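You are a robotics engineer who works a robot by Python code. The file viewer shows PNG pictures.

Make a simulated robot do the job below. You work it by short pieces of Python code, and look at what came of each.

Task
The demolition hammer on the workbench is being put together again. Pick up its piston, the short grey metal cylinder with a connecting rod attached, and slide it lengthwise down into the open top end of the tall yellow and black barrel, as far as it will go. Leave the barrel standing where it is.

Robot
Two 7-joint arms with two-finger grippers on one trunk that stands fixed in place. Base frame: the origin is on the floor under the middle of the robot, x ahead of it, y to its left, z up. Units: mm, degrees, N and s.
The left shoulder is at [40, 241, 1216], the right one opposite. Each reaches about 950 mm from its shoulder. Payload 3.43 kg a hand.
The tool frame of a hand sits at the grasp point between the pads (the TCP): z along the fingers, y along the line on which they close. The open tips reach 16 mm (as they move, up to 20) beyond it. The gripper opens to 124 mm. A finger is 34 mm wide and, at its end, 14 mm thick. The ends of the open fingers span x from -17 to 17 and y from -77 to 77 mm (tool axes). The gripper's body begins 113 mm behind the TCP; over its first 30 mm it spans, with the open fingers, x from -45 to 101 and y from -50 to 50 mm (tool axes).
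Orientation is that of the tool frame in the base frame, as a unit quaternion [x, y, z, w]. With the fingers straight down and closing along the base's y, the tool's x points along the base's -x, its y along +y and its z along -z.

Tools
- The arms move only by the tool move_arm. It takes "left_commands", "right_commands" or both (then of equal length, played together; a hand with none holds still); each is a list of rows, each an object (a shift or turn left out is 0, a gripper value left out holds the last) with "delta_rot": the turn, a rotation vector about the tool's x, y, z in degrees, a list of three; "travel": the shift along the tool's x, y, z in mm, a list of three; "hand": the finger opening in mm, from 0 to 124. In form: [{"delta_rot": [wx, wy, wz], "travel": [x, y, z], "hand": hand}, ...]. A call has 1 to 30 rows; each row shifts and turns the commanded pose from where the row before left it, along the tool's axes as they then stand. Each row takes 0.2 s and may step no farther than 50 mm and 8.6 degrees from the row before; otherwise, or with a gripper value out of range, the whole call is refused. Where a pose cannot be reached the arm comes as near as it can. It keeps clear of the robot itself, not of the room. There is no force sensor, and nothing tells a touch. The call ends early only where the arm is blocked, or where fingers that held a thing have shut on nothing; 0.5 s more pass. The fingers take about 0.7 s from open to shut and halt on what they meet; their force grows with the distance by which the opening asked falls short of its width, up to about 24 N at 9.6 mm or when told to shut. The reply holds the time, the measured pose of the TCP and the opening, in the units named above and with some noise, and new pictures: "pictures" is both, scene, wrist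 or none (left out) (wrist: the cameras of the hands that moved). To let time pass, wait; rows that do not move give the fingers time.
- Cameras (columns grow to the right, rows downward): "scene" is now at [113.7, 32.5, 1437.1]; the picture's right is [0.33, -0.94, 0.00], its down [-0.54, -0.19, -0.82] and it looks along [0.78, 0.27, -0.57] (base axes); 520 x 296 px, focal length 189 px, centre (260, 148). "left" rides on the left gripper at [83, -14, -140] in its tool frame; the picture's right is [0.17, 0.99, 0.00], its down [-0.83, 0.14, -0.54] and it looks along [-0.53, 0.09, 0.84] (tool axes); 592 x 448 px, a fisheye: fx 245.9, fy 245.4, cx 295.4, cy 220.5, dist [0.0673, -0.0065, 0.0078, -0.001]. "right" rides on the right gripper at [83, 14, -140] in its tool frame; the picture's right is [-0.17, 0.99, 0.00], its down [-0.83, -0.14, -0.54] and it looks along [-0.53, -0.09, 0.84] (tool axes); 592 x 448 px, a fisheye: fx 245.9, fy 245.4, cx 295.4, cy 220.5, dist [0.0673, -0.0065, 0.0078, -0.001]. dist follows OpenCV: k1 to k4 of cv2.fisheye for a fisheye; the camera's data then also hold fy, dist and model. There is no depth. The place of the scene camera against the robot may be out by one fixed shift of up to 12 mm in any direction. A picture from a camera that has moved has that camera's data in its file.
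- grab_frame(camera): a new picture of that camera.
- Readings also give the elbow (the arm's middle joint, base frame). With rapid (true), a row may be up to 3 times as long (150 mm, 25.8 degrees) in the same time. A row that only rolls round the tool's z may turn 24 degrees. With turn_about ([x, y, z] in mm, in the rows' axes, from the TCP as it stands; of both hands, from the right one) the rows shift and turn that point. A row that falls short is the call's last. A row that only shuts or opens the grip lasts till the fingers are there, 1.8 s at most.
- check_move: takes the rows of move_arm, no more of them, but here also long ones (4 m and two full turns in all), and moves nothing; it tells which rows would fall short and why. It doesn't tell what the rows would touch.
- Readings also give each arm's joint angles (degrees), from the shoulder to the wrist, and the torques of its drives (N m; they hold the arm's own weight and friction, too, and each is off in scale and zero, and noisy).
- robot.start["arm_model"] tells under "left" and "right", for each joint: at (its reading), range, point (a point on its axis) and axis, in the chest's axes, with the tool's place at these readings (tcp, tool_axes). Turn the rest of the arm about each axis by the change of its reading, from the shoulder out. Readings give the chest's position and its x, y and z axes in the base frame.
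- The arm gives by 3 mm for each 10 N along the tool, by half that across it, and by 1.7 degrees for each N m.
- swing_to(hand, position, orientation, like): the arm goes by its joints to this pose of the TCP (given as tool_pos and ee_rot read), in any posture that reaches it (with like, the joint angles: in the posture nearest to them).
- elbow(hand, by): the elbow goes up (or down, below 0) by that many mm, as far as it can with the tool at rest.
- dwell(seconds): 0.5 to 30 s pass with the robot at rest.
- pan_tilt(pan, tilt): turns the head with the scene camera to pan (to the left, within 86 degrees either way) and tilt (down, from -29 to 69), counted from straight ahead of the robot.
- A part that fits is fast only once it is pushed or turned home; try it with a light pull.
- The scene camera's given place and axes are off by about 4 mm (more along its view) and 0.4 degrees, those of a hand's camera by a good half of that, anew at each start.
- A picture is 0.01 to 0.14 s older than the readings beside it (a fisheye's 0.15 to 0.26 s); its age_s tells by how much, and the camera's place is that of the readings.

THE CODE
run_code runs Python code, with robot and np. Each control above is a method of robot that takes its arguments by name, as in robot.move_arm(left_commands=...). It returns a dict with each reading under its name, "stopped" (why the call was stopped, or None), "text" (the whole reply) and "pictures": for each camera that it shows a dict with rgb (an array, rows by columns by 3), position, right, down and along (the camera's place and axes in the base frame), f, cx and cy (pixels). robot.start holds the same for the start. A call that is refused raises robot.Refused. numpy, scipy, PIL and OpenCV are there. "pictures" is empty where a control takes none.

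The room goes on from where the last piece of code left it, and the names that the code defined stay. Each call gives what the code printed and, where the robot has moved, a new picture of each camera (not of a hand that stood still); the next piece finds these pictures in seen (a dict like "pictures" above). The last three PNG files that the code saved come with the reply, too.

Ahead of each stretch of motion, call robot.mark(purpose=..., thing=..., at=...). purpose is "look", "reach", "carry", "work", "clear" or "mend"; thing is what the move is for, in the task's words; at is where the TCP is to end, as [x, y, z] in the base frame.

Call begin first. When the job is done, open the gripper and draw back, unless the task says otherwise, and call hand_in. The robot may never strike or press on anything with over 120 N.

Request:
begin()

```text
The code runs in /workdir/runs/start0.
t: 0.0
left_tool_pos: [362.9, 203.2, 1160.5]
left_ee_rot: [-0.065, 0.998, -0.001, -0.001]
left_opening: 124.1
left_joint angles: [110.8, 51.9, -78.5, 125.5, -110.5, 131.4, -142.2]
left_joint torques: [15.39, -1.76, 7.05, -3.07, -0.19, 0.01, -0.1]
left_elbow: [274.2, 511.0, 1308.1]
right_tool_pos: [326.7, -94.2, 1200.9]
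right_ee_rot: [-0.061, 0.998, 0.001, 0.0]
right_opening: 124.0
right_joint angles: [116.0, 33.6, -75.9, 121.8, -100.5, 126.1, -137.2]
right_joint torques: [13.96, -1.2, 7.4, -3.54, 0.12, 0.34, -0.02]
right_elbow: [327.7, -418.2, 1364.8]
chest position: [-0.1, 1.1, 1216.1]
chest axes: [[1.0, 0.0, 0.0], [0.0, 1.0, 0.0], [0.0, 0.0, 1.0]]
head pan, tilt: [19.1, 34.6]
at 0 s; pictures: scene, right, left
```

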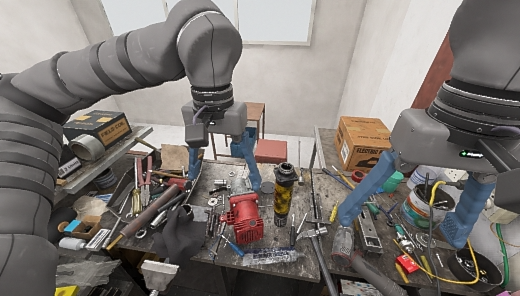

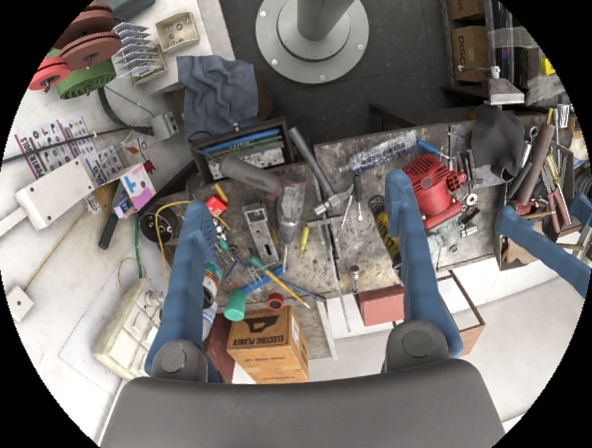

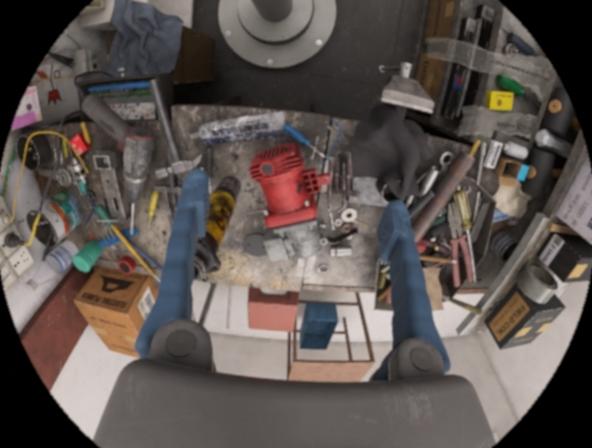

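```python
from PIL import Image
import cv2
print(robot.start.keys())
print(robot.start['text'])
P=robot.start['pictures']
for k,p in P.items():
    print(k,{a:b for a,b in p.items() if a!='rgb'})
def save(p,name,box=None,s=3):
    im=Image.fromarray(p['rgb'])
    if box: im=im.crop(box)
    im=im.resize((int(im.width*s),int(im.height*s)),Image.BICUBIC); im.save(name)
save(P['scene'],'a.png',(160,120,420,296),5)
save(P['right'],'b.png',(250,110,520,340),5)
save(P['left'],'c.png',(140,90,430,320),5)
print(robot.start['arm_model'])
```

```text
dict_keys(['stopped', 'text', 't', 'left_tool_pos', 'left_ee_rot', 'left_opening', 'left_joint angles', 'left_joint torques', 'left_elbow', 'right_tool_pos', 'right_ee_rot', 'right_opening', 'right_joint angles', 'right_joint torques', 'right_elbow', 'chest position', 'chest axes', 'head pan, tilt', 'pictures', 'arm_model'])
t: 0.0
left_tool_pos: [362.9, 203.2, 1160.5]
left_ee_rot: [-0.065, 0.998, -0.001, -0.001]
left_opening: 124.1
left_joint angles: [110.8, 51.9, -78.5, 125.5, -110.5, 131.4, -142.2]
left_joint torques: [15.39, -1.76, 7.05, -3.07, -0.19, 0.01, -0.1]
left_elbow: [274.2, 511.0, 1308.1]
right_tool_pos: [326.7, -94.2, 1200.9]
right_ee_rot: [-0.061, 0.998, 0.001, 0.0]
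right_opening: 124.0
right_joint angles: [116.0, 33.6, -75.9, 121.8, -100.5, 126.1, -137.2]
right_joint torques: [13.96, -1.2, 7.4, -3.54, 0.12, 0.34, -0.02]
right_elbow: [327.7, -418.2, 1364.8]
chest position: [-0.1, 1.1, 1216.1]
chest axes: [[1.0, 0.0, 0.0], [0.0, 1.0, 0.0], [0.0, 0.0, 1.0]]
head pan, tilt: [19.1, 34.6]
scene {'position': array([ 113.7,   32.5, 1437.1]), 'right': array([ 0.3275, -0.9449,  0.    ]), 'down': array([-0.5365, -0.1859, -0.8232]), 'along': array([ 0.7778,  0.2696, -0.5678]), 'f': 188.7, 'cx': 260.0, 'cy': 148.0, 'age_s': 0.028}
right {'position': array([ 243.1,  -90.3, 1339.3]), 'right': array([0.0421, 0.9991, 0.001 ]), 'down': array([ 0.8414, -0.036 ,  0.5393]), 'along': array([ 0.5388, -0.0218, -0.8421]), 'f': 245.9, 'cx': 295.4, 'cy': 220.5, 'fy': 245.4, 'dist': array([ 0.0673, -0.0065,  0.0078, -0.001 ]), 'model': 'fisheye', 'age_s': 0.194}
left {'position': array([ 282.1,  179. , 1301. ]), 'right': array([-0.2895,  0.9572, -0.0027]), 'down': array([0.8062, 0.2453, 0.5384]), 'along': array([ 0.516 ,  0.1536, -0.8427]), 'f': 245.9, 'cx': 295.4, 'cy': 220.5, 'fy': 245.4, 'dist': array([ 0.0673, -0.0065,  0.0078, -0.001 ]), 'model': 'fisheye', 'age_s': 0.188}
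{'left': {'at': [110.76, 51.91, -78.49, 125.5, -110.48, 131.36, -142.16], 'range': [[-66.0, 170.0], [-23.0, 147.0], [-147.0, 147.0], [2.0, 144.0], [-164.0, 164.0], [-164.0, 164.0], [-172.0, 172.0]], 'point': [[40.0, 168.3, 0.0], [40.0, 241.2, 0.0], [103.4, 327.7, 24.0], [271.6, 510.6, 94.5], [318.8, 418.6, 134.7], [362.8, 203.9, 190.7], [362.8, 203.7, 135.7]], 'axis': [[0.0, -1.0, 0.0], [-0.3544, 0.0, 0.9351], [-0.5769, -0.787, -0.2187], [0.4941, -0.1231, -0.8606], [-0.1945, 0.9492, -0.2475], [0.4404, 0.747, 0.498], [0.0009, 0.0024, 1.0]], 'slides': [False, False, False, False, False, False, False], 'tcp': [362.6, 203.3, -54.3], 'tool_axes': [[-0.9919, -0.1272, 0.0012], [-0.1272, 0.9919, -0.0023], [-0.0009, -0.0024, -1.0]]}, 'right': {'at': [115.99, 33.55, -75.91, 121.76, -100.47, 126.13, -137.22], 'range': [[-66.0, 170.0], [-23.0, 147.0], [-147.0, 147.0], [2.0, 144.0], [-164.0, 164.0], [-164.0, 164.0], [-172.0, 172.0]], 'point': [[40.0, -168.4, 0.0], [40.0, -241.3, 0.0], [122.3, -302.0, 40.1], [326.1, -418.4, 147.9], [344.1, -315.7, 185.7], [327.1, -94.4, 229.5], [327.1, -94.3, 174.5]], 'axis': [[0.0, -1.0, 0.0], [0.4382, 0.0, -0.8989], [0.7491, -0.5527, 0.3652], [-0.546, -0.2029, 0.8129], [-0.0753, 0.9782, 0.1936], [-0.6623, 0.559, -0.4988], [-0.0007, 0.0016, -1.0]], 'slides': [False, False, False, False, False, False, False], 'tcp': [326.9, -94.0, -15.5], 'tool_axes': [[-0.9924, -0.1233, 0.0005], [-0.1233, 0.9924, 0.0016], [-0.0007, 0.0016, -1.0]]}}
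at 0 s; pictures: a.png, b.png, c.png
```

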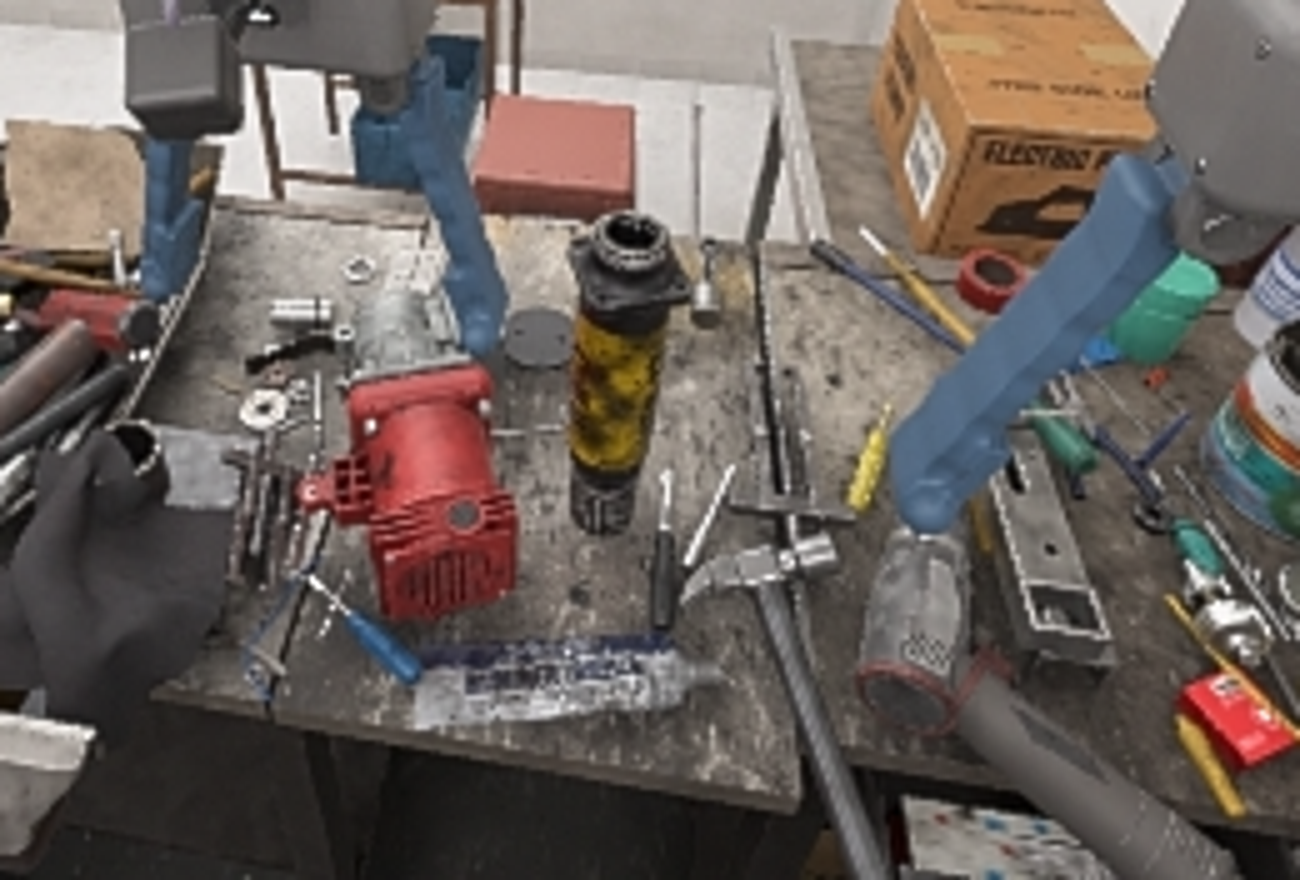

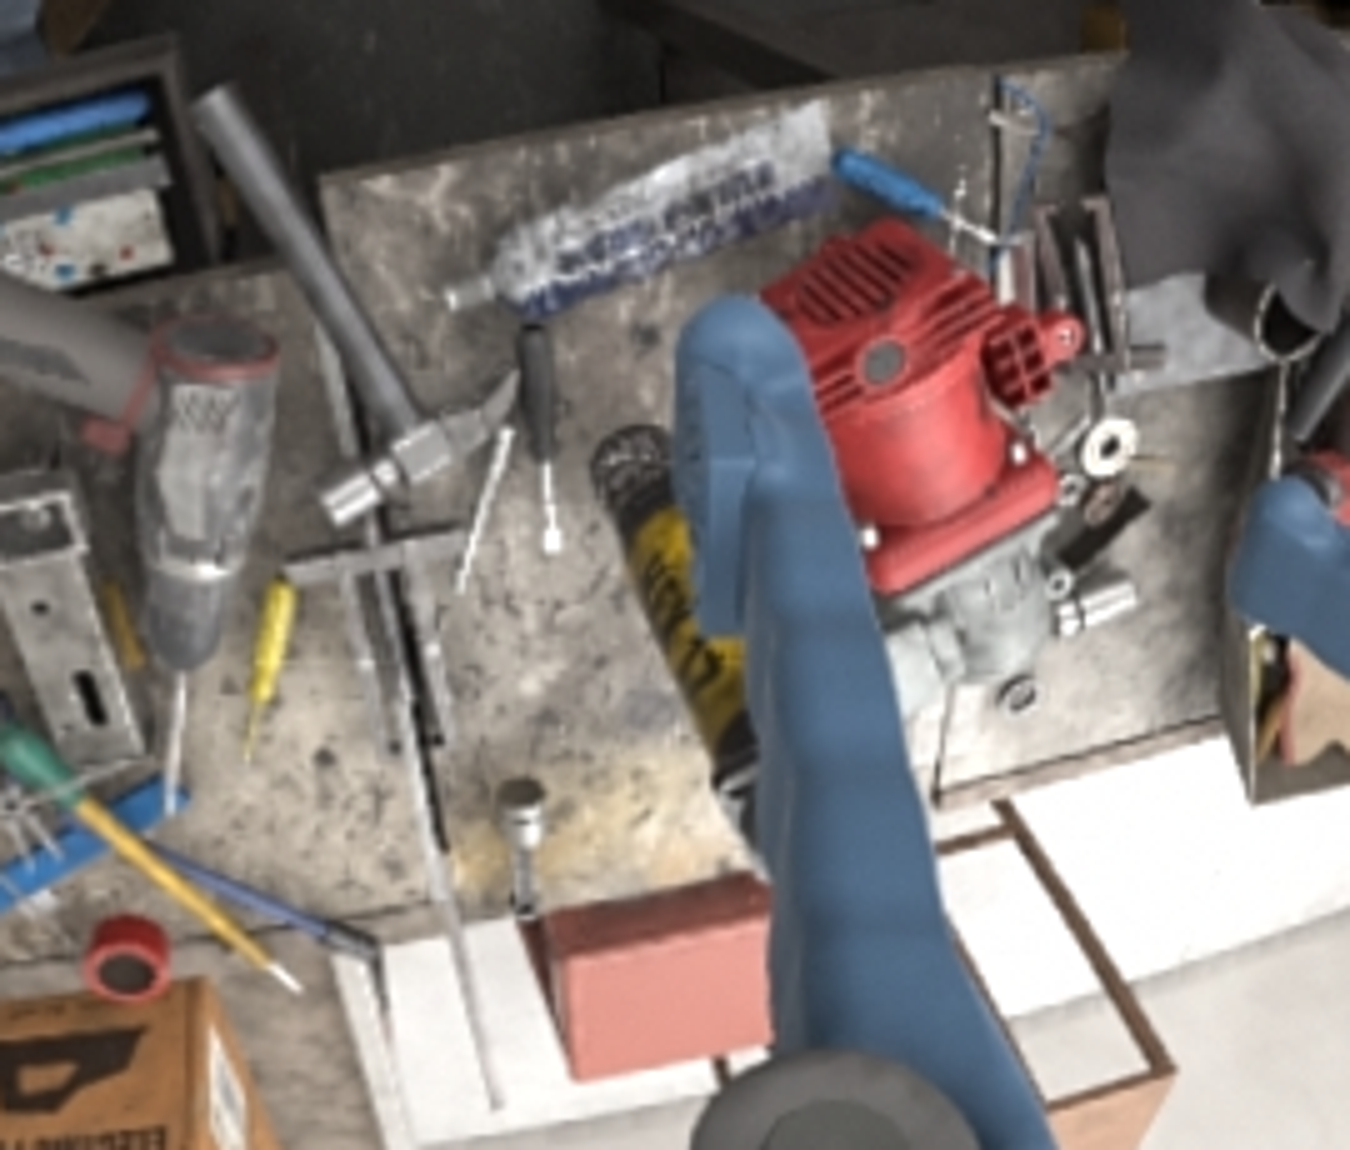

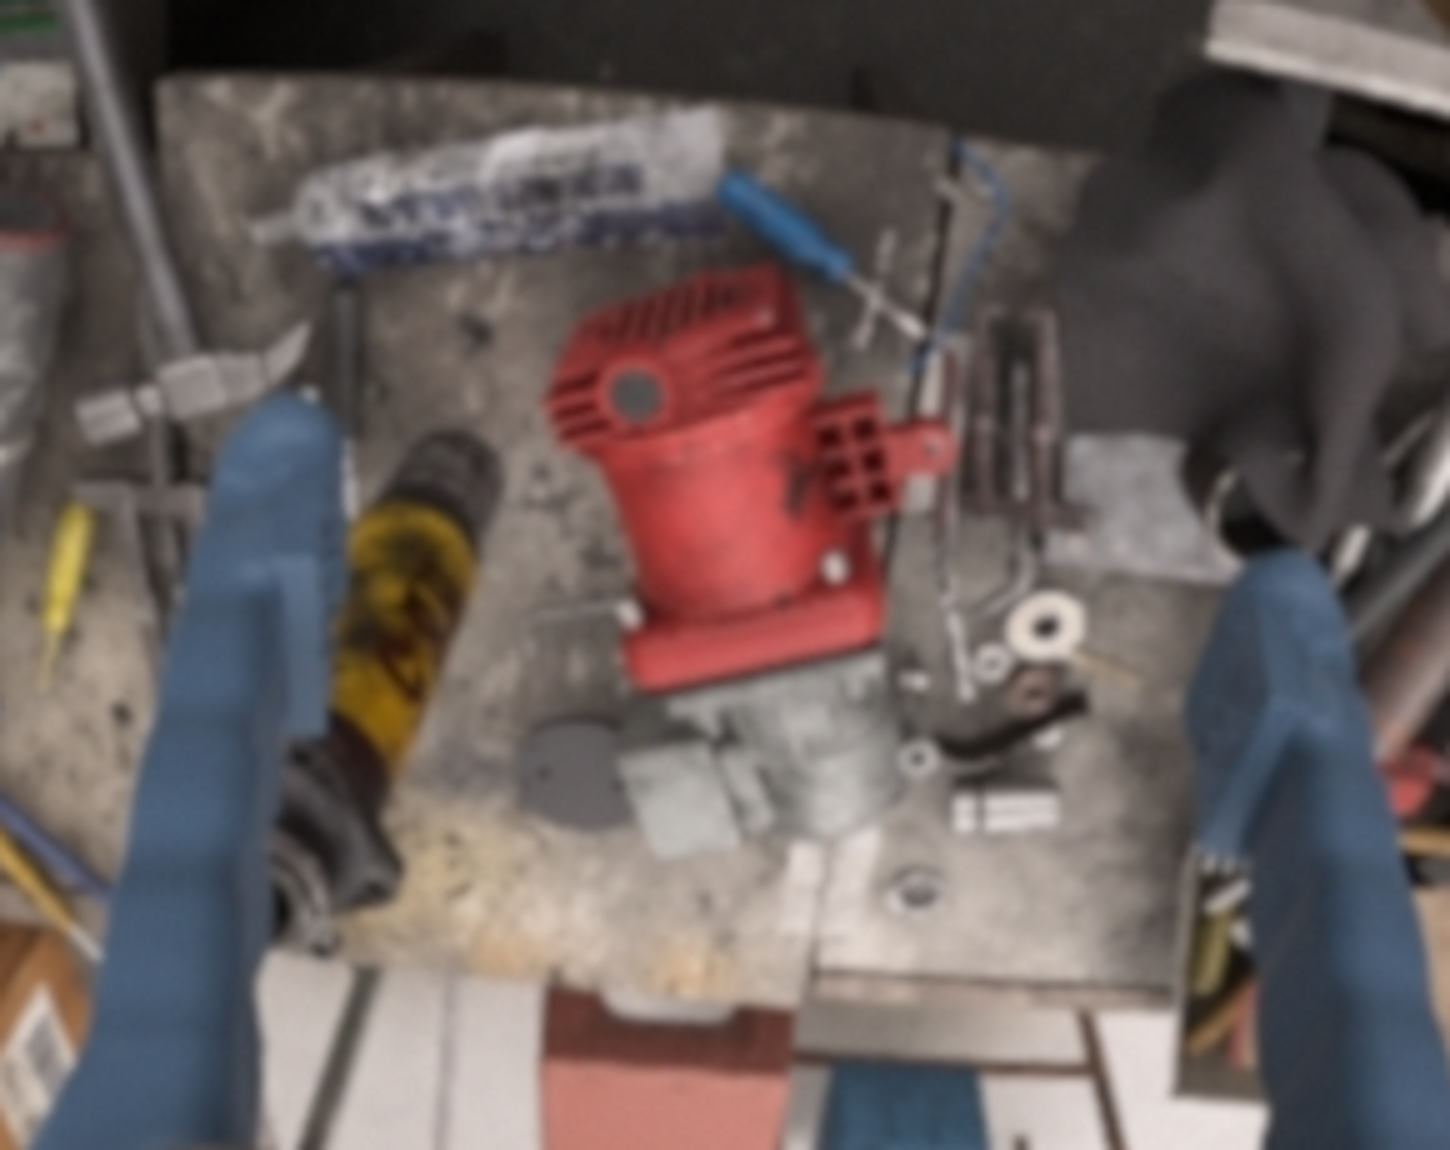

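```python
from scipy.spatial.transform import Rotation as R
def ray(p,u,v):
    if p.get('model')=='fisheye':
        K=np.array([[p['f'],0,p['cx']],[0,p['fy'],p['cy']],[0,0,1.]])
        x=(u-p['cx'])/p['f']; y=(v-p['cy'])/p['fy']
        td=np.hypot(x,y); th=td
        k=p['dist']
        for i in range(30):
            fth=th*(1+k[0]*th**2+k[1]*th**4+k[2]*th**6+k[3]*th**8)-td
            d=1+3*k[0]*th**2+5*k[1]*th**4+7*k[2]*th**6+9*k[3]*th**8
            th-=fth/d
        s=np.sin(th)/max(td,1e-9)
        d=np.array([x*s,y*s,np.cos(th)])
    else:
        d=np.array([(u-p['cx'])/p['f'],(v-p['cy'])/p['f'],1.])
    w=d[0]*np.array(p['right'])+d[1]*np.array(p['down'])+d[2]*np.array(p['along'])
    return np.array(p['position'],float),w/np.linalg.norm(w)
def proj(p,X):
    X=np.atleast_2d(X)-np.array(p['position'])
    x=X@p['right'];y=X@p['down'];z=X@p['along']
    if p.get('model')=='fisheye':
        r=np.hypot(x,y); th=np.arctan2(r,z);k=p['dist']
        td=th*(1+k[0]*th**2+k[1]*th**4+k[2]*th**6+k[3]*th**8)
        return np.stack([p['cx']+p['f']*td*x/r,p['cy']+p['fy']*td*y/r],1)
    return np.stack([p['cx']+p['f']*x/z,p['cy']+p['f']*y/z],1)
def tri(*rs):
    A=np.zeros((3,3));b=np.zeros(3)
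    for o,d in rs:
        M=np.eye(3)-np.outer(d,d);A+=M;b+=M@o
    X=np.linalg.solve(A,b)
    return X,[round(float(np.linalg.norm(np.cross(X-o,d))),1) for o,d in rs]
def onz(p,u,v,z):
    o,d=ray(p,u,v); return o+d*(z-o[2])/d[2]
def zoom(p,name,box,s=10,step=10):
    x0,y0,x1,y1=box
    im=cv2.resize(p['rgb'][y0:y1,x0:x1],None,fx=s,fy=s,interpolation=cv2.INTER_CUBIC).copy()
    for x in range(-(-x0//step)*step,x1,step):
        X=int((x-x0+.5)*s); cv2.line(im,(X,0),(X,8),(0,255,0),1); cv2.putText(im,str(x),(X-12,22),0,.45,(0,255,0),1)
    for y in range(-(-y0//step)*step,y1,step):
        Y=int((y-y0+.5)*s); cv2.line(im,(0,Y),(8,Y),(0,255,0),1); cv2.putText(im,str(y),(10,Y+4),0,.45,(0,255,0),1)
    Image.fromarray(im).save(name)
    return im
np.set_printoptions(precision=2,suppress=True)
S=robot.grab_frame(camera='scene')['pictures']['scene']
zoom(S,'a.png',(260,150,320,240),12)
zoom(P['right'],'b.png',(330,250,380,305),16)
print('piston',tri(ray(P['scene'],301,181),ray(P['right'],354,271)))
print('rod end',tri(ray(P['scene'],301.5,169),ray(P['right'],355,292)))
print('barrel foot',tri(ray(P['scene'],280,222),ray(P['right'],376,202),ray(P['left'],229,184)))
print('washer',tri(ray(P['scene'],212.5,201.5),ray(P['right'],471.6,199),ray(P['left'],348.7,214.7)))
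print('yellow sd',tri(ray(P['scene'],331.7,221),ray(P['right'],306.3,226.5),ray(P['left'],155,191)))
```

```text
piston (array([747.41,  58.9 , 837.12]), [2.0, 2.0])
rod end (array([829.49,  69.73, 842.22]), [1.9, 1.9])
barrel foot (array([533.4 ,  99.89, 813.44]), [1.6, 0.5, 1.5])
washer (array([522.3 , 375.94, 829.42]), [2.9, 1.8, 1.5])
yellow sd (array([597.34, -77.81, 817.07]), [3.0, 1.3, 1.8])
at 0 s; pictures: a.png, b.png
```

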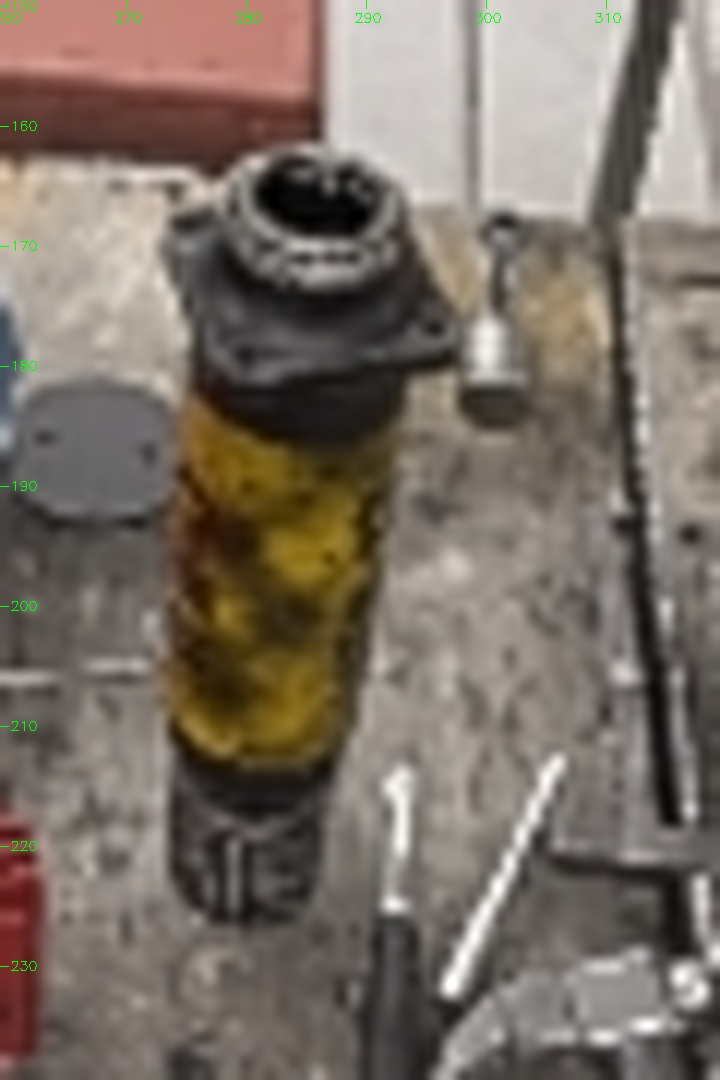

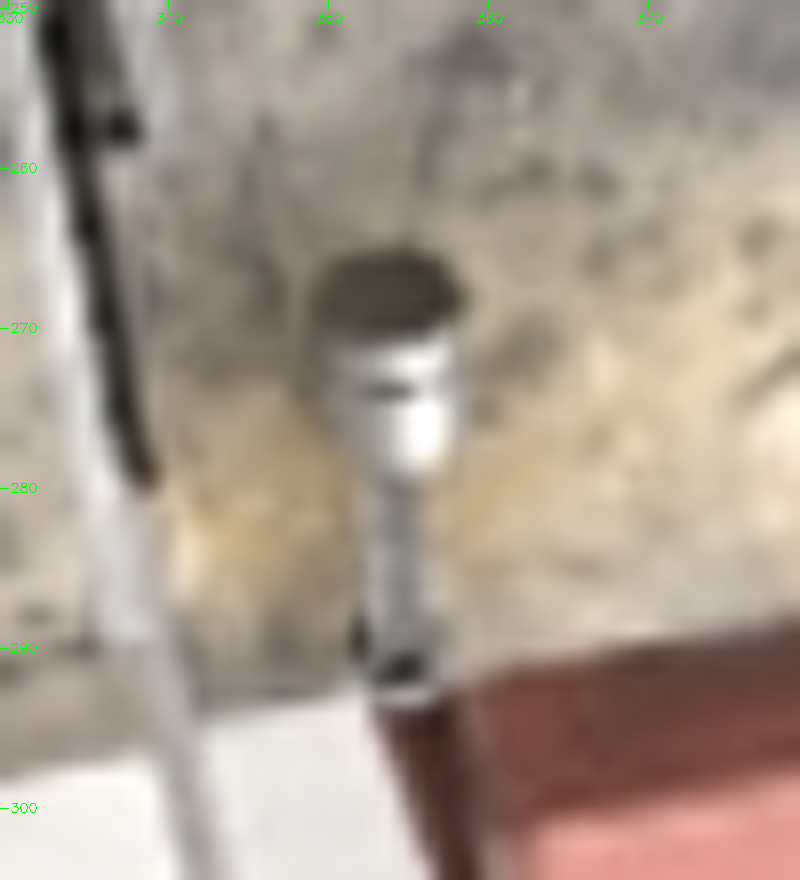

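```python
def avg(cam,n=6):
    ps=[robot.grab_frame(camera=cam)['pictures'][cam] for i in range(n)]
    p=dict(ps[-1]); p['rgb']=np.mean([q['rgb'].astype(float) for q in ps],0).round().astype(np.uint8)
    for k in ['position','right','down','along']:
        p[k]=np.mean([q[k] for q in ps],0)
    return p
S0=avg('scene');R0=avg('right');L0=avg('left')
zoom(S0,'a.png',(255,150,335,240),12)
zoom(R0,'b.png',(320,185,430,305),9)
zoom(L0,'c.png',(170,165,270,295),8)
print(robot.grab_frame(camera='scene')['text'])
for z in (1060,1080,1100,1120): print(z,onz(S0,285.6,166.5,z))
for z in (810,820,830): print(z,onz(S0,279.7,221.3,z), onz(R0,376.5,202.5,z),onz(L0,229,185,z))
print(tri(ray(S0,300.6,183),ray(R0,353.8,268)))
```

```text
taken
1060 [ 561.23  104.13 1060.  ]
1080 [ 537.5   100.33 1080.  ]
1100 [ 513.76   96.53 1100.  ]
1120 [ 490.03   92.73 1120.  ]
810 [540.16 102.26 810.  ] [536.64 102.11 810.  ] [535.93 100.21 810.  ]
820 [533.36 101.15 820.  ] [531.1   98.47 820.  ] [530.76 101.82 820.  ]
830 [526.56 100.04 830.  ] [525.55  94.84 830.  ] [525.59 103.42 830.  ]
(array([741.52,  58.91, 830.47]), [1.8, 1.8])
at 0 s; pictures: a.png, b.png, c.png
```

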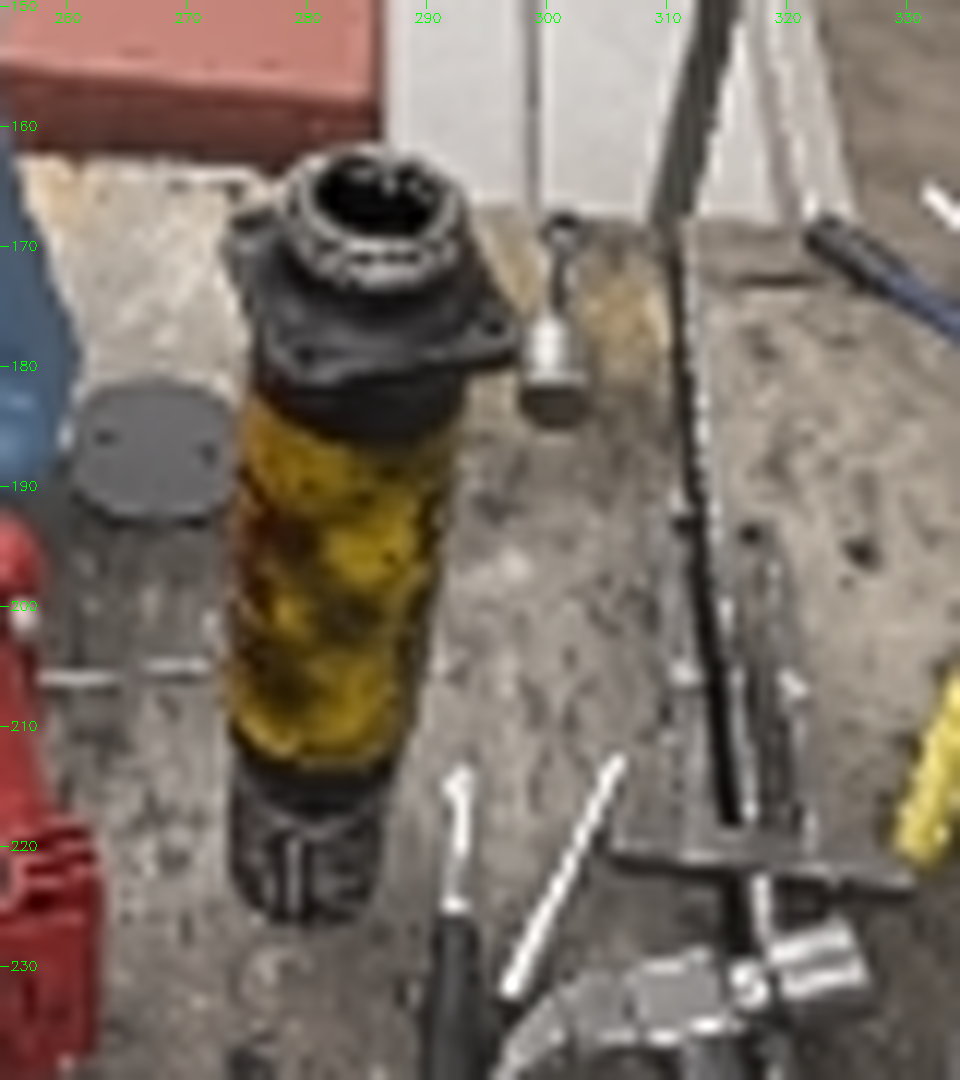

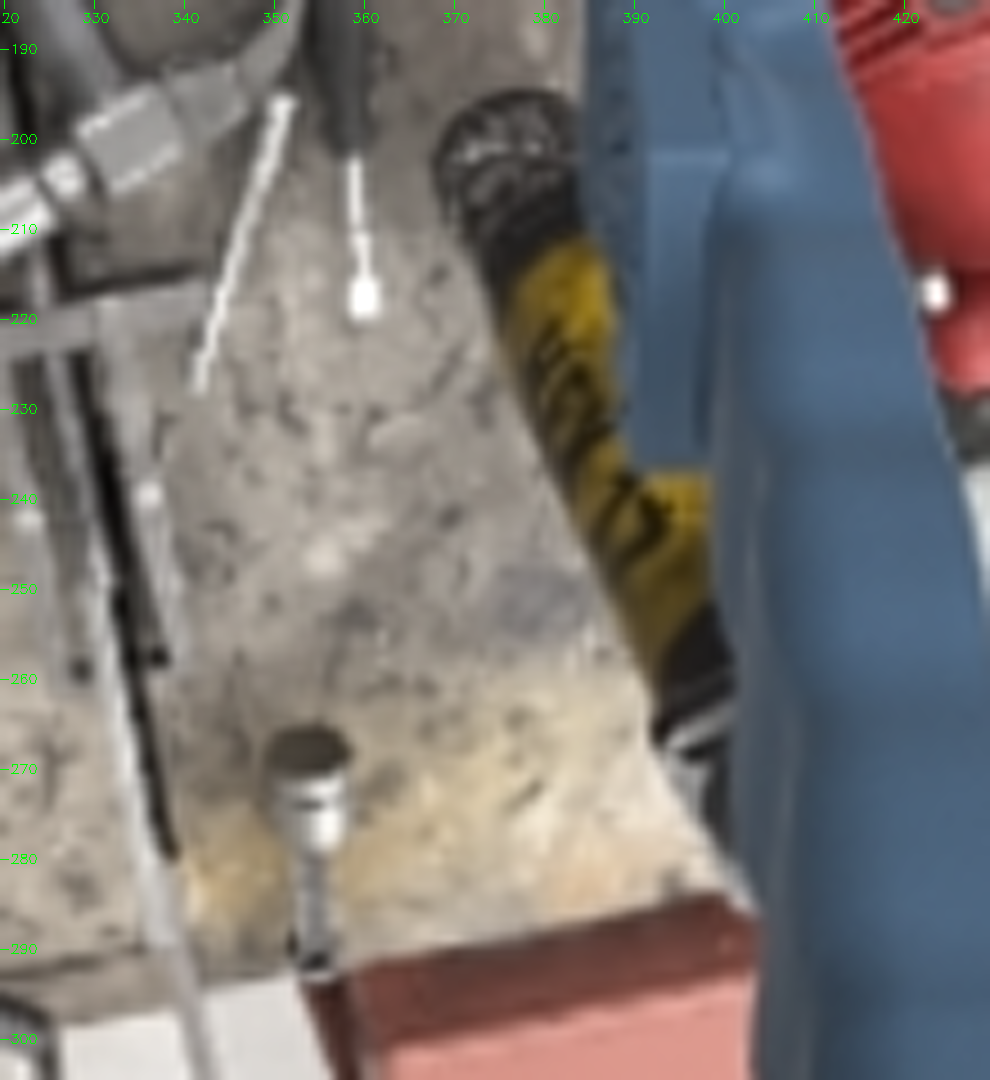

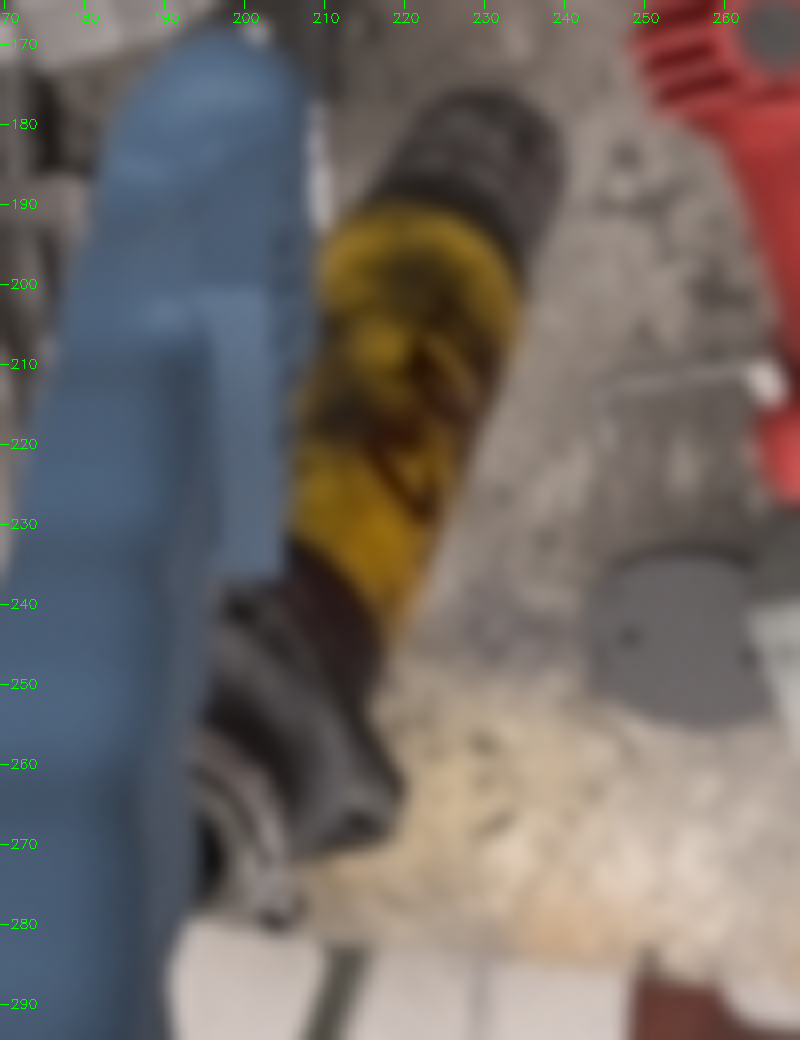

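```python
from scipy.optimize import least_squares
AM=robot.start['arm_model'];CH=np.array([0,0,1216.])
def fk(h,q):
    m=AM[h];Rm=np.eye(3);t=np.zeros(3);pts=[]
    for i in range(7):
        a=np.array(m['axis'][i]);a=a/np.linalg.norm(a);p=np.array(m['point'][i])
        pts.append(Rm@p+t+CH)
        Ri=R.from_rotvec(a*np.radians(q[i]-m['at'][i])).as_matrix()
        t=Rm@(p-Ri@p)+t;Rm=Rm@Ri
    return Rm@np.array(m['tcp'])+t+CH,Rm@np.array(m['tool_axes']).T,np.array(pts)
def ik(h,pos,Rm,q0):
    lo,hi=np.array(AM[h]['range']).T
    def f(q):
        p,r,_=fk(h,q)
        return np.r_[p-pos,np.degrees(R.from_matrix(r.T@Rm).as_rotvec())*4,(q-q0)*0.005]
    s=least_squares(f,np.clip(q0,lo+.1,hi-.1),bounds=(lo,hi))
    return s.x,np.linalg.norm(s.fun[:6])
for h in ('left','right'):
    q=np.array(AM[h]['at']);
    for e in (2,10,20,30,40):
        q[3]=e;p,r,pts=fk(h,q);print(h,e,np.linalg.norm(pts[5]-pts[1]))
def ori(yaw,tilt,roll=0,flip=False):
    B=np.diag([-1.,1,-1])
    if flip:B=np.diag([1.,-1,-1])
    return R.from_euler('ZXY',[yaw,roll,-tilt],degrees=True).as_matrix()@B
SH={'left':np.array([40,241,1216.]),'right':np.array([40,-241,1216.])}
for name,pos in (('head',[757,61,830]),('rod',[800,66,830]),('end',[830,70,830])):
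  for yaw,roll in ((7,0),(7,15),(25,0)):
    for t in (25,30,35,40,50):
        Rm=ori(yaw,t,roll);w=np.array(pos)-245*Rm[:,2]
        print(name,yaw,roll,t,w,round(np.linalg.norm(w-SH['right'])),round(np.linalg.norm(w-SH['left'])),'wrist-barrel',round(np.hypot(w[0]-534,w[1]-100)))
save(S0,'a.png',None,3)
```

```text
left 2 699.9319295268784
left 10 701.7402933985787
left 20 699.2045730820589
left 30 691.3598120843441
left 40 678.2661404525644
right 2 699.8536602488763
right 10 701.6660683872659
right 20 699.135864480747
right 30 691.2970920115873
right 40 678.2098334034599
head 7 0 25 [ 654.23   48.38 1052.05] 698 664 wrist-barrel 131
head 7 0 30 [ 635.41   46.07 1042.18] 683 650 wrist-barrel 115
head 7 0 35 [ 617.52   43.87 1030.69] 670 638 wrist-barrel 101
head 7 0 40 [ 600.69   41.81 1017.68] 659 627 wrist-barrel 89
head 7 0 50 [570.72  38.13 987.48] 642 612 wrist-barrel 72
head 7 15 25 [ 661.23   -8.66 1044.48] 685 691 wrist-barrel 167
head 7 15 30 [ 642.11   -8.43 1034.95] 670 676 wrist-barrel 153
head 7 15 35 [ 623.85   -7.68 1023.85] 657 663 wrist-barrel 140
head 7 15 40 [ 606.61   -6.41 1011.29] 647 651 wrist-barrel 129
head 7 15 50 [575.69  -2.33 982.12] 631 633 wrist-barrel 110
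head 25 0 25 [ 663.16   17.24 1052.05] 694 682 wrist-barrel 153
head 25 0 30 [ 645.98    9.23 1042.18] 678 672 wrist-barrel 144
head 25 0 35 [ 629.64    1.61 1030.69] 664 663 wrist-barrel 137
head 25 0 40 [ 614.27   -5.56 1017.68] 652 656 wrist-barrel 133
head 25 0 50 [586.9  -18.32 987.48] 633 647 wrist-barrel 130
rod 7 0 25 [ 697.23   53.38 1052.05] 739 703 wrist-barrel 170
rod 7 0 30 [ 678.41   51.07 1042.18] 723 688 wrist-barrel 152
rod 7 0 35 [ 660.52   48.87 1030.69] 710 675 wrist-barrel 136
rod 7 0 40 [ 643.69   46.81 1017.68] 698 664 wrist-barrel 122
rod 7 0 50 [613.72  43.13 987.48] 680 648 wrist-barrel 98
rod 7 15 25 [ 704.23   -3.66 1044.48] 726 728 wrist-barrel 199
rod 7 15 30 [ 685.11   -3.43 1034.95] 711 713 wrist-barrel 183
rod 7 15 35 [ 666.85   -2.68 1023.85] 698 699 wrist-barrel 168
rod 7 15 40 [ 649.61   -1.41 1011.29] 686 687 wrist-barrel 154
rod 7 15 50 [618.69   2.67 982.12] 670 668 wrist-barrel 129
rod 25 0 25 [ 706.16   22.24 1052.05] 735 720 wrist-barrel 189
rod 25 0 30 [ 688.98   14.23 1042.18] 719 709 wrist-barrel 177
rod 25 0 35 [ 672.64    6.61 1030.69] 704 700 wrist-barrel 167
rod 25 0 40 [ 657.27   -0.56 1017.68] 691 692 wrist-barrel 159
rod 25 0 50 [629.9  -13.32 987.48] 672 682 wrist-barrel 148
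end 7 0 25 [ 727.23   57.38 1052.05] 767 730 wrist-barrel 198
end 7 0 30 [ 708.41   55.07 1042.18] 751 715 wrist-barrel 180
end 7 0 35 [ 690.52   52.87 1030.69] 737 702 wrist-barrel 163
end 7 0 40 [ 673.69   50.81 1017.68] 725 691 wrist-barrel 148
end 7 0 50 [643.72  47.13 987.48] 707 674 wrist-barrel 122
end 7 15 25 [ 734.23    0.34 1044.48] 755 755 wrist-barrel 224
end 7 15 30 [ 715.11    0.57 1034.95] 740 739 wrist-barrel 207
end 7 15 35 [ 696.85    1.32 1023.85] 726 725 wrist-barrel 190
end 7 15 40 [ 679.61    2.59 1011.29] 714 713 wrist-barrel 175
end 7 15 50 [648.69   6.67 982.12] 698 693 wrist-barrel 148
end 25 0 25 [ 736.16   26.24 1052.05] 764 747 wrist-barrel 215
end 25 0 30 [ 718.98   18.23 1042.18] 747 735 wrist-barrel 202
end 25 0 35 [ 702.64   10.61 1030.69] 733 726 wrist-barrel 191
end 25 0 40 [ 687.27    3.44 1017.68] 720 717 wrist-barrel 181
end 25 0 50 [659.9   -9.32 987.48] 700 707 wrist-barrel 167
at 0 s; pictures: a.png
```

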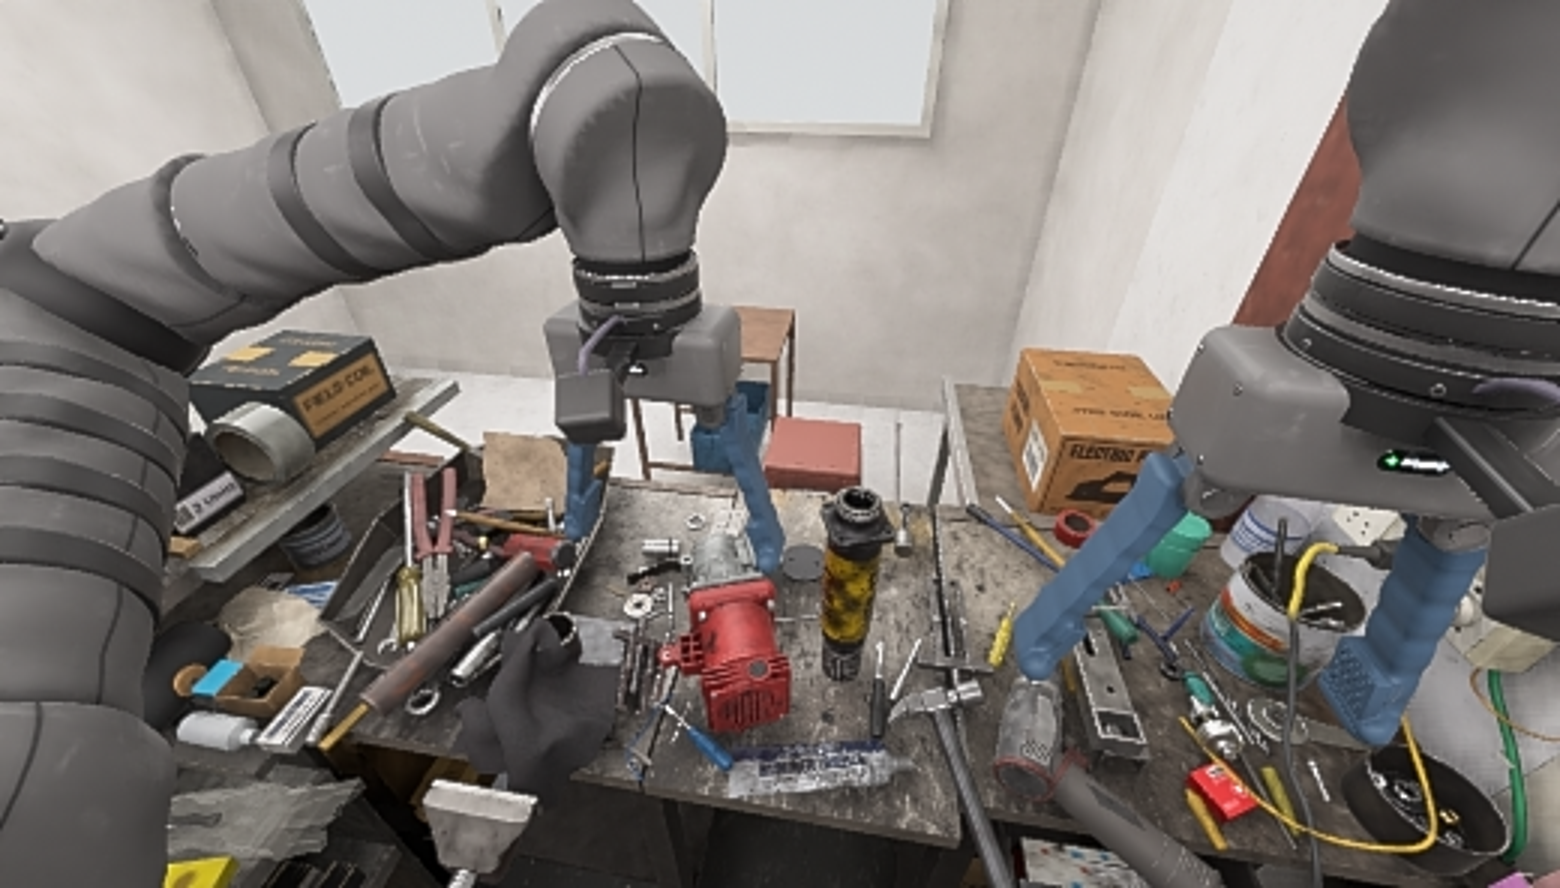

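```python
st=robot.start
def pose(r,h): return np.array(r[h+'_tool_pos'],float),R.from_quat(r[h+'_ee_rot']).as_matrix()
def overlay(p,name,box,s,polys,step=10):
    im=zoom(p,name,box,s,step)
    cols=[(255,0,0),(0,255,0),(0,255,255),(255,0,255),(255,255,0)]
    for i,X in enumerate(polys):
        uv=(proj(p,np.array(X))-np.array(box[:2])+.5)*s
        if len(uv)==1: cv2.drawMarker(im,tuple(int(a) for a in uv[0].round()),cols[i%5],0,12,1)
        else: cv2.polylines(im,[uv.round().astype(np.int32)],False,cols[i%5],1,cv2.LINE_AA)
    Image.fromarray(im).save(name)
def boxp(x0,x1,y0,y1,z0,z1):
    return np.array([[x0,y0,z0],[x1,y0,z0],[x1,y1,z0],[x0,y1,z0],[x0,y0,z0],[x0,y0,z1],[x1,y0,z1],[x1,y0,z0],[x1,y0,z1],[x1,y1,z1],[x1,y1,z0],[x1,y1,z1],[x0,y1,z1],[x0,y1,z0],[x0,y1,z1],[x0,y0,z1]],float)
pl,Rl=pose(st,'left');pr,Rr=pose(st,'right')
TL=lambda X:np.array(X)@Rl.T+pl
TR=lambda X:np.array(X)@Rr.T+pr
overlay(S0,'a.png',(150,0,290,200),6,[TL(boxp(65,110,-35,7,-175,-128)),TL(boxp(-17,17,-77,-62,-20,16)),TL([[0,0,-245]]),TL(boxp(-30,30,-55,55,-165,-113))])
overlay(S0,'b.png',(325,140,520,260),7,[TR(boxp(-17,17,62,77,-20,16)),TR(boxp(-17,17,-77,-62,-20,16))])
overlay(R0,'c.png',(470,180,592,310),8,[TL(boxp(-17,17,-77,-62,-20,16))])
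for uv in ((280,179),(295.5,176.7),(275.5,168),(278,181),(297.5,178),(273,168.5)):
    print(onz(S0,*uv,1065)-[534,100,0])
print(tri(ray(S0,275.5,168),ray(L0,214,267)),tri(ray(S0,280,179),ray(L0,199.5,240)))
```

```text
[ -36.91    6.02 1065.  ]
[ -13.4   -33.37 1065.  ]
[   4.51   30.36 1065.  ]
[ -46.39    9.33 1065.  ]
[ -16.82  -39.66 1065.  ]
[  -0.16   36.85 1065.  ]
(array([ 552.05,  134.4 , 1048.98]), [3.2, 3.2]) (array([ 507.89,  109.4 , 1049.59]), [3.6, 3.6])
at 0 s; pictures: a.png, b.png, c.png
```

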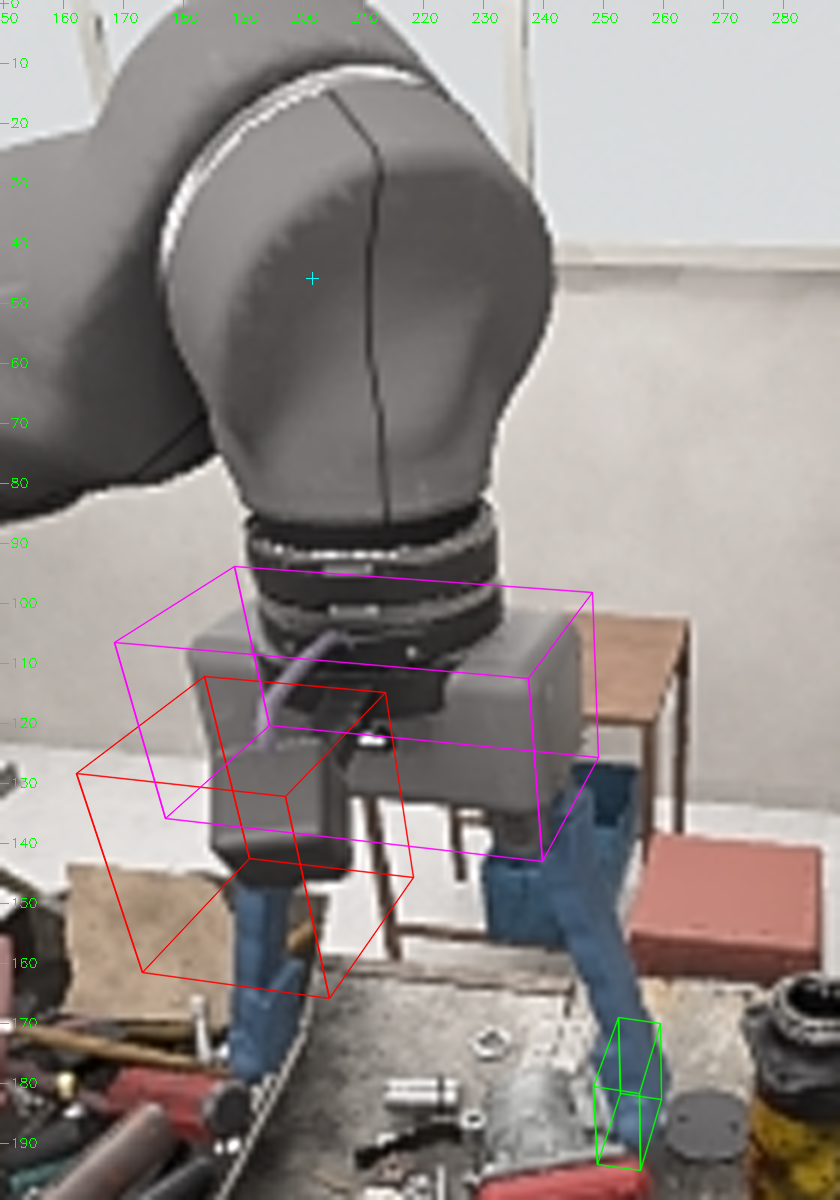

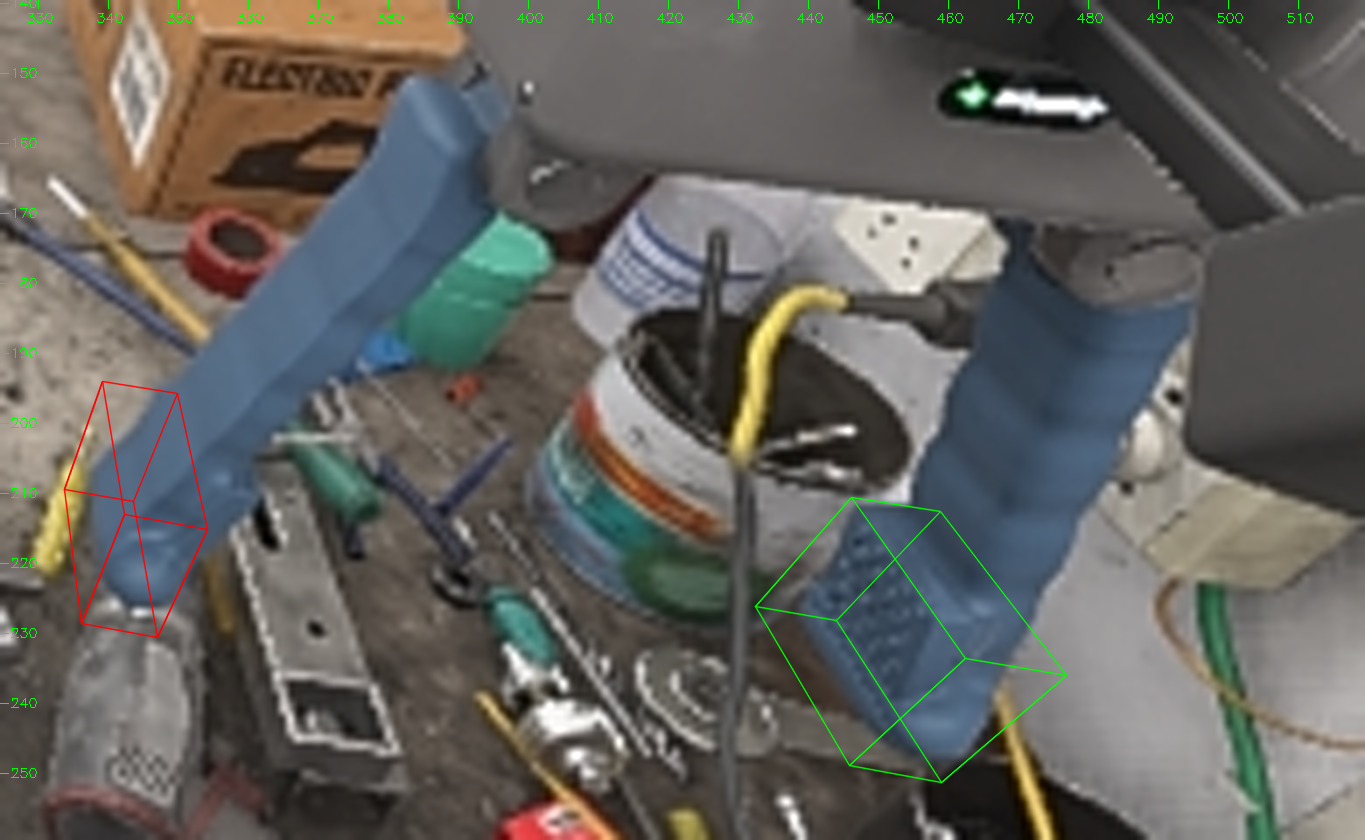

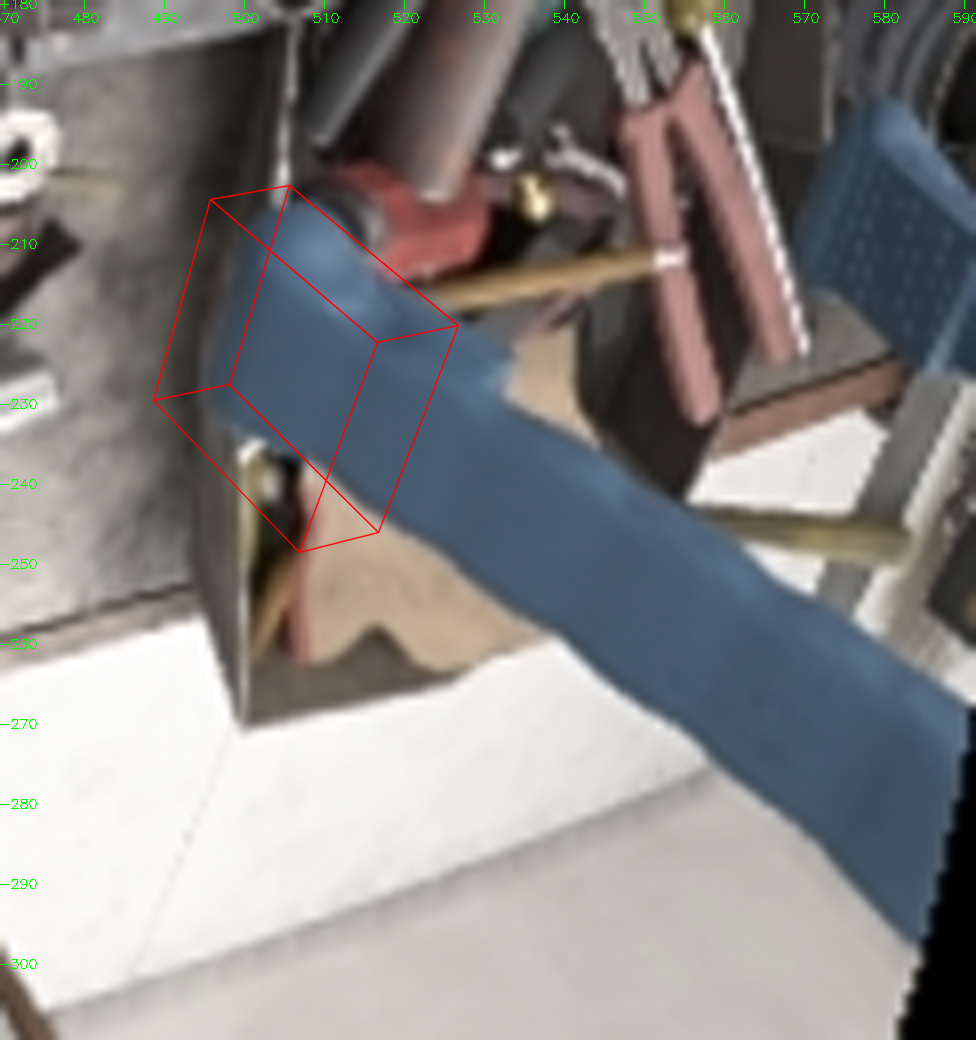

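```python
from scipy.spatial.transform import Slerp, RotationSpline
from scipy.interpolate import PchipInterpolator
CMD={h:pose(st,h) for h in ('left','right')};OPEN={'left':124,'right':124}
def path(h,wps,n=None,v=35,w=7,hand=None,ease=True,start=None):
    p0,R0_=start or CMD[h]
    ps=np.array([p0]+[np.array(a,float) for a,b in wps]);Rs=R.from_matrix([R0_]+[b for a,b in wps])
    c=[max(np.linalg.norm(ps[i+1]-ps[i])/v,np.degrees((Rs[i].inv()*Rs[i+1]).magnitude())/w,1e-3) for i in range(len(wps))]
    s=np.r_[0,np.cumsum(c)];T=s[-1];s/=T
    if n is None:n=int(np.ceil(T*1.25))+1
    vel=np.ones(n)
    if ease and n>=4: vel=np.minimum(1,np.minimum(np.arange(n)+.7,np.arange(n)[::-1]+.7)/max(1.5,n*.25))
    u=np.clip(np.cumsum(vel)/vel.sum(),0,1)
    PP=PchipInterpolator(s,ps)(u);RR=Slerp(s,Rs)(u).as_matrix()
    rows=[];p,r=p0,R0_
    for i in range(n):
        row={'travel':[float(x) for x in r.T@(PP[i]-p)],'delta_rot':[float(x) for x in np.degrees(R.from_matrix(r.T@RR[i]).as_rotvec())]}
        if hand is not None: row['hand']=float(hand)
        rows.append(row);p,r=PP[i],RR[i]
    return rows,(p,r)
def report(r):
    print('t',r['t'],'stopped',r['stopped'])
    for h in ('left','right'):
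        p,Rm=pose(r,h)
        print(h,p,'err',p-CMD[h][0],np.degrees(R.from_matrix(Rm@CMD[h][1].T).as_rotvec()),'open',r[h+'_opening'],'elbow',r[h+'_elbow'],'q',r[h+'_joint angles'])
def go(**plans):
    global last
    last=robot.move_arm(**{h+'_commands':pl_[0] for h,pl_ in plans.items()})
    for h,pl_ in plans.items():CMD[h]=pl_[1]
    report(last)
    if last['stopped'] or 'short' in last['text']:print(last['text'])
    return last
def chk(**plans): print(robot.check_move(**{h+'_commands':pl_[0] for h,pl_ in plans.items()})['text'])
Rg=ori(9,31,7)
G=np.array([754,59,843.])
chk(right=path('right',[([530,-45,1130],ori(9,22,5)),([695,25,935],Rg),(G,Rg)]))
q,e=ik('right',G,Rg,np.array(AM['right']['at']));print(q,e,fk('right',q)[2])
```

```text
every row is in reach
[  76.     -0.37  -93.68   46.68 -132.3    59.3  -146.3 ] 0.0013875393499725981 [[  40.   -168.4  1216.  ]
 [  40.   -241.3  1216.  ]
 [ 146.58 -240.59 1189.41]
 [ 394.64 -207.74 1125.48]
 [ 486.33 -151.23 1098.98]
 [ 633.4    13.97 1051.45]
 [ 660.51   24.08 1004.68]]
at 0 s; pictures: scene
```

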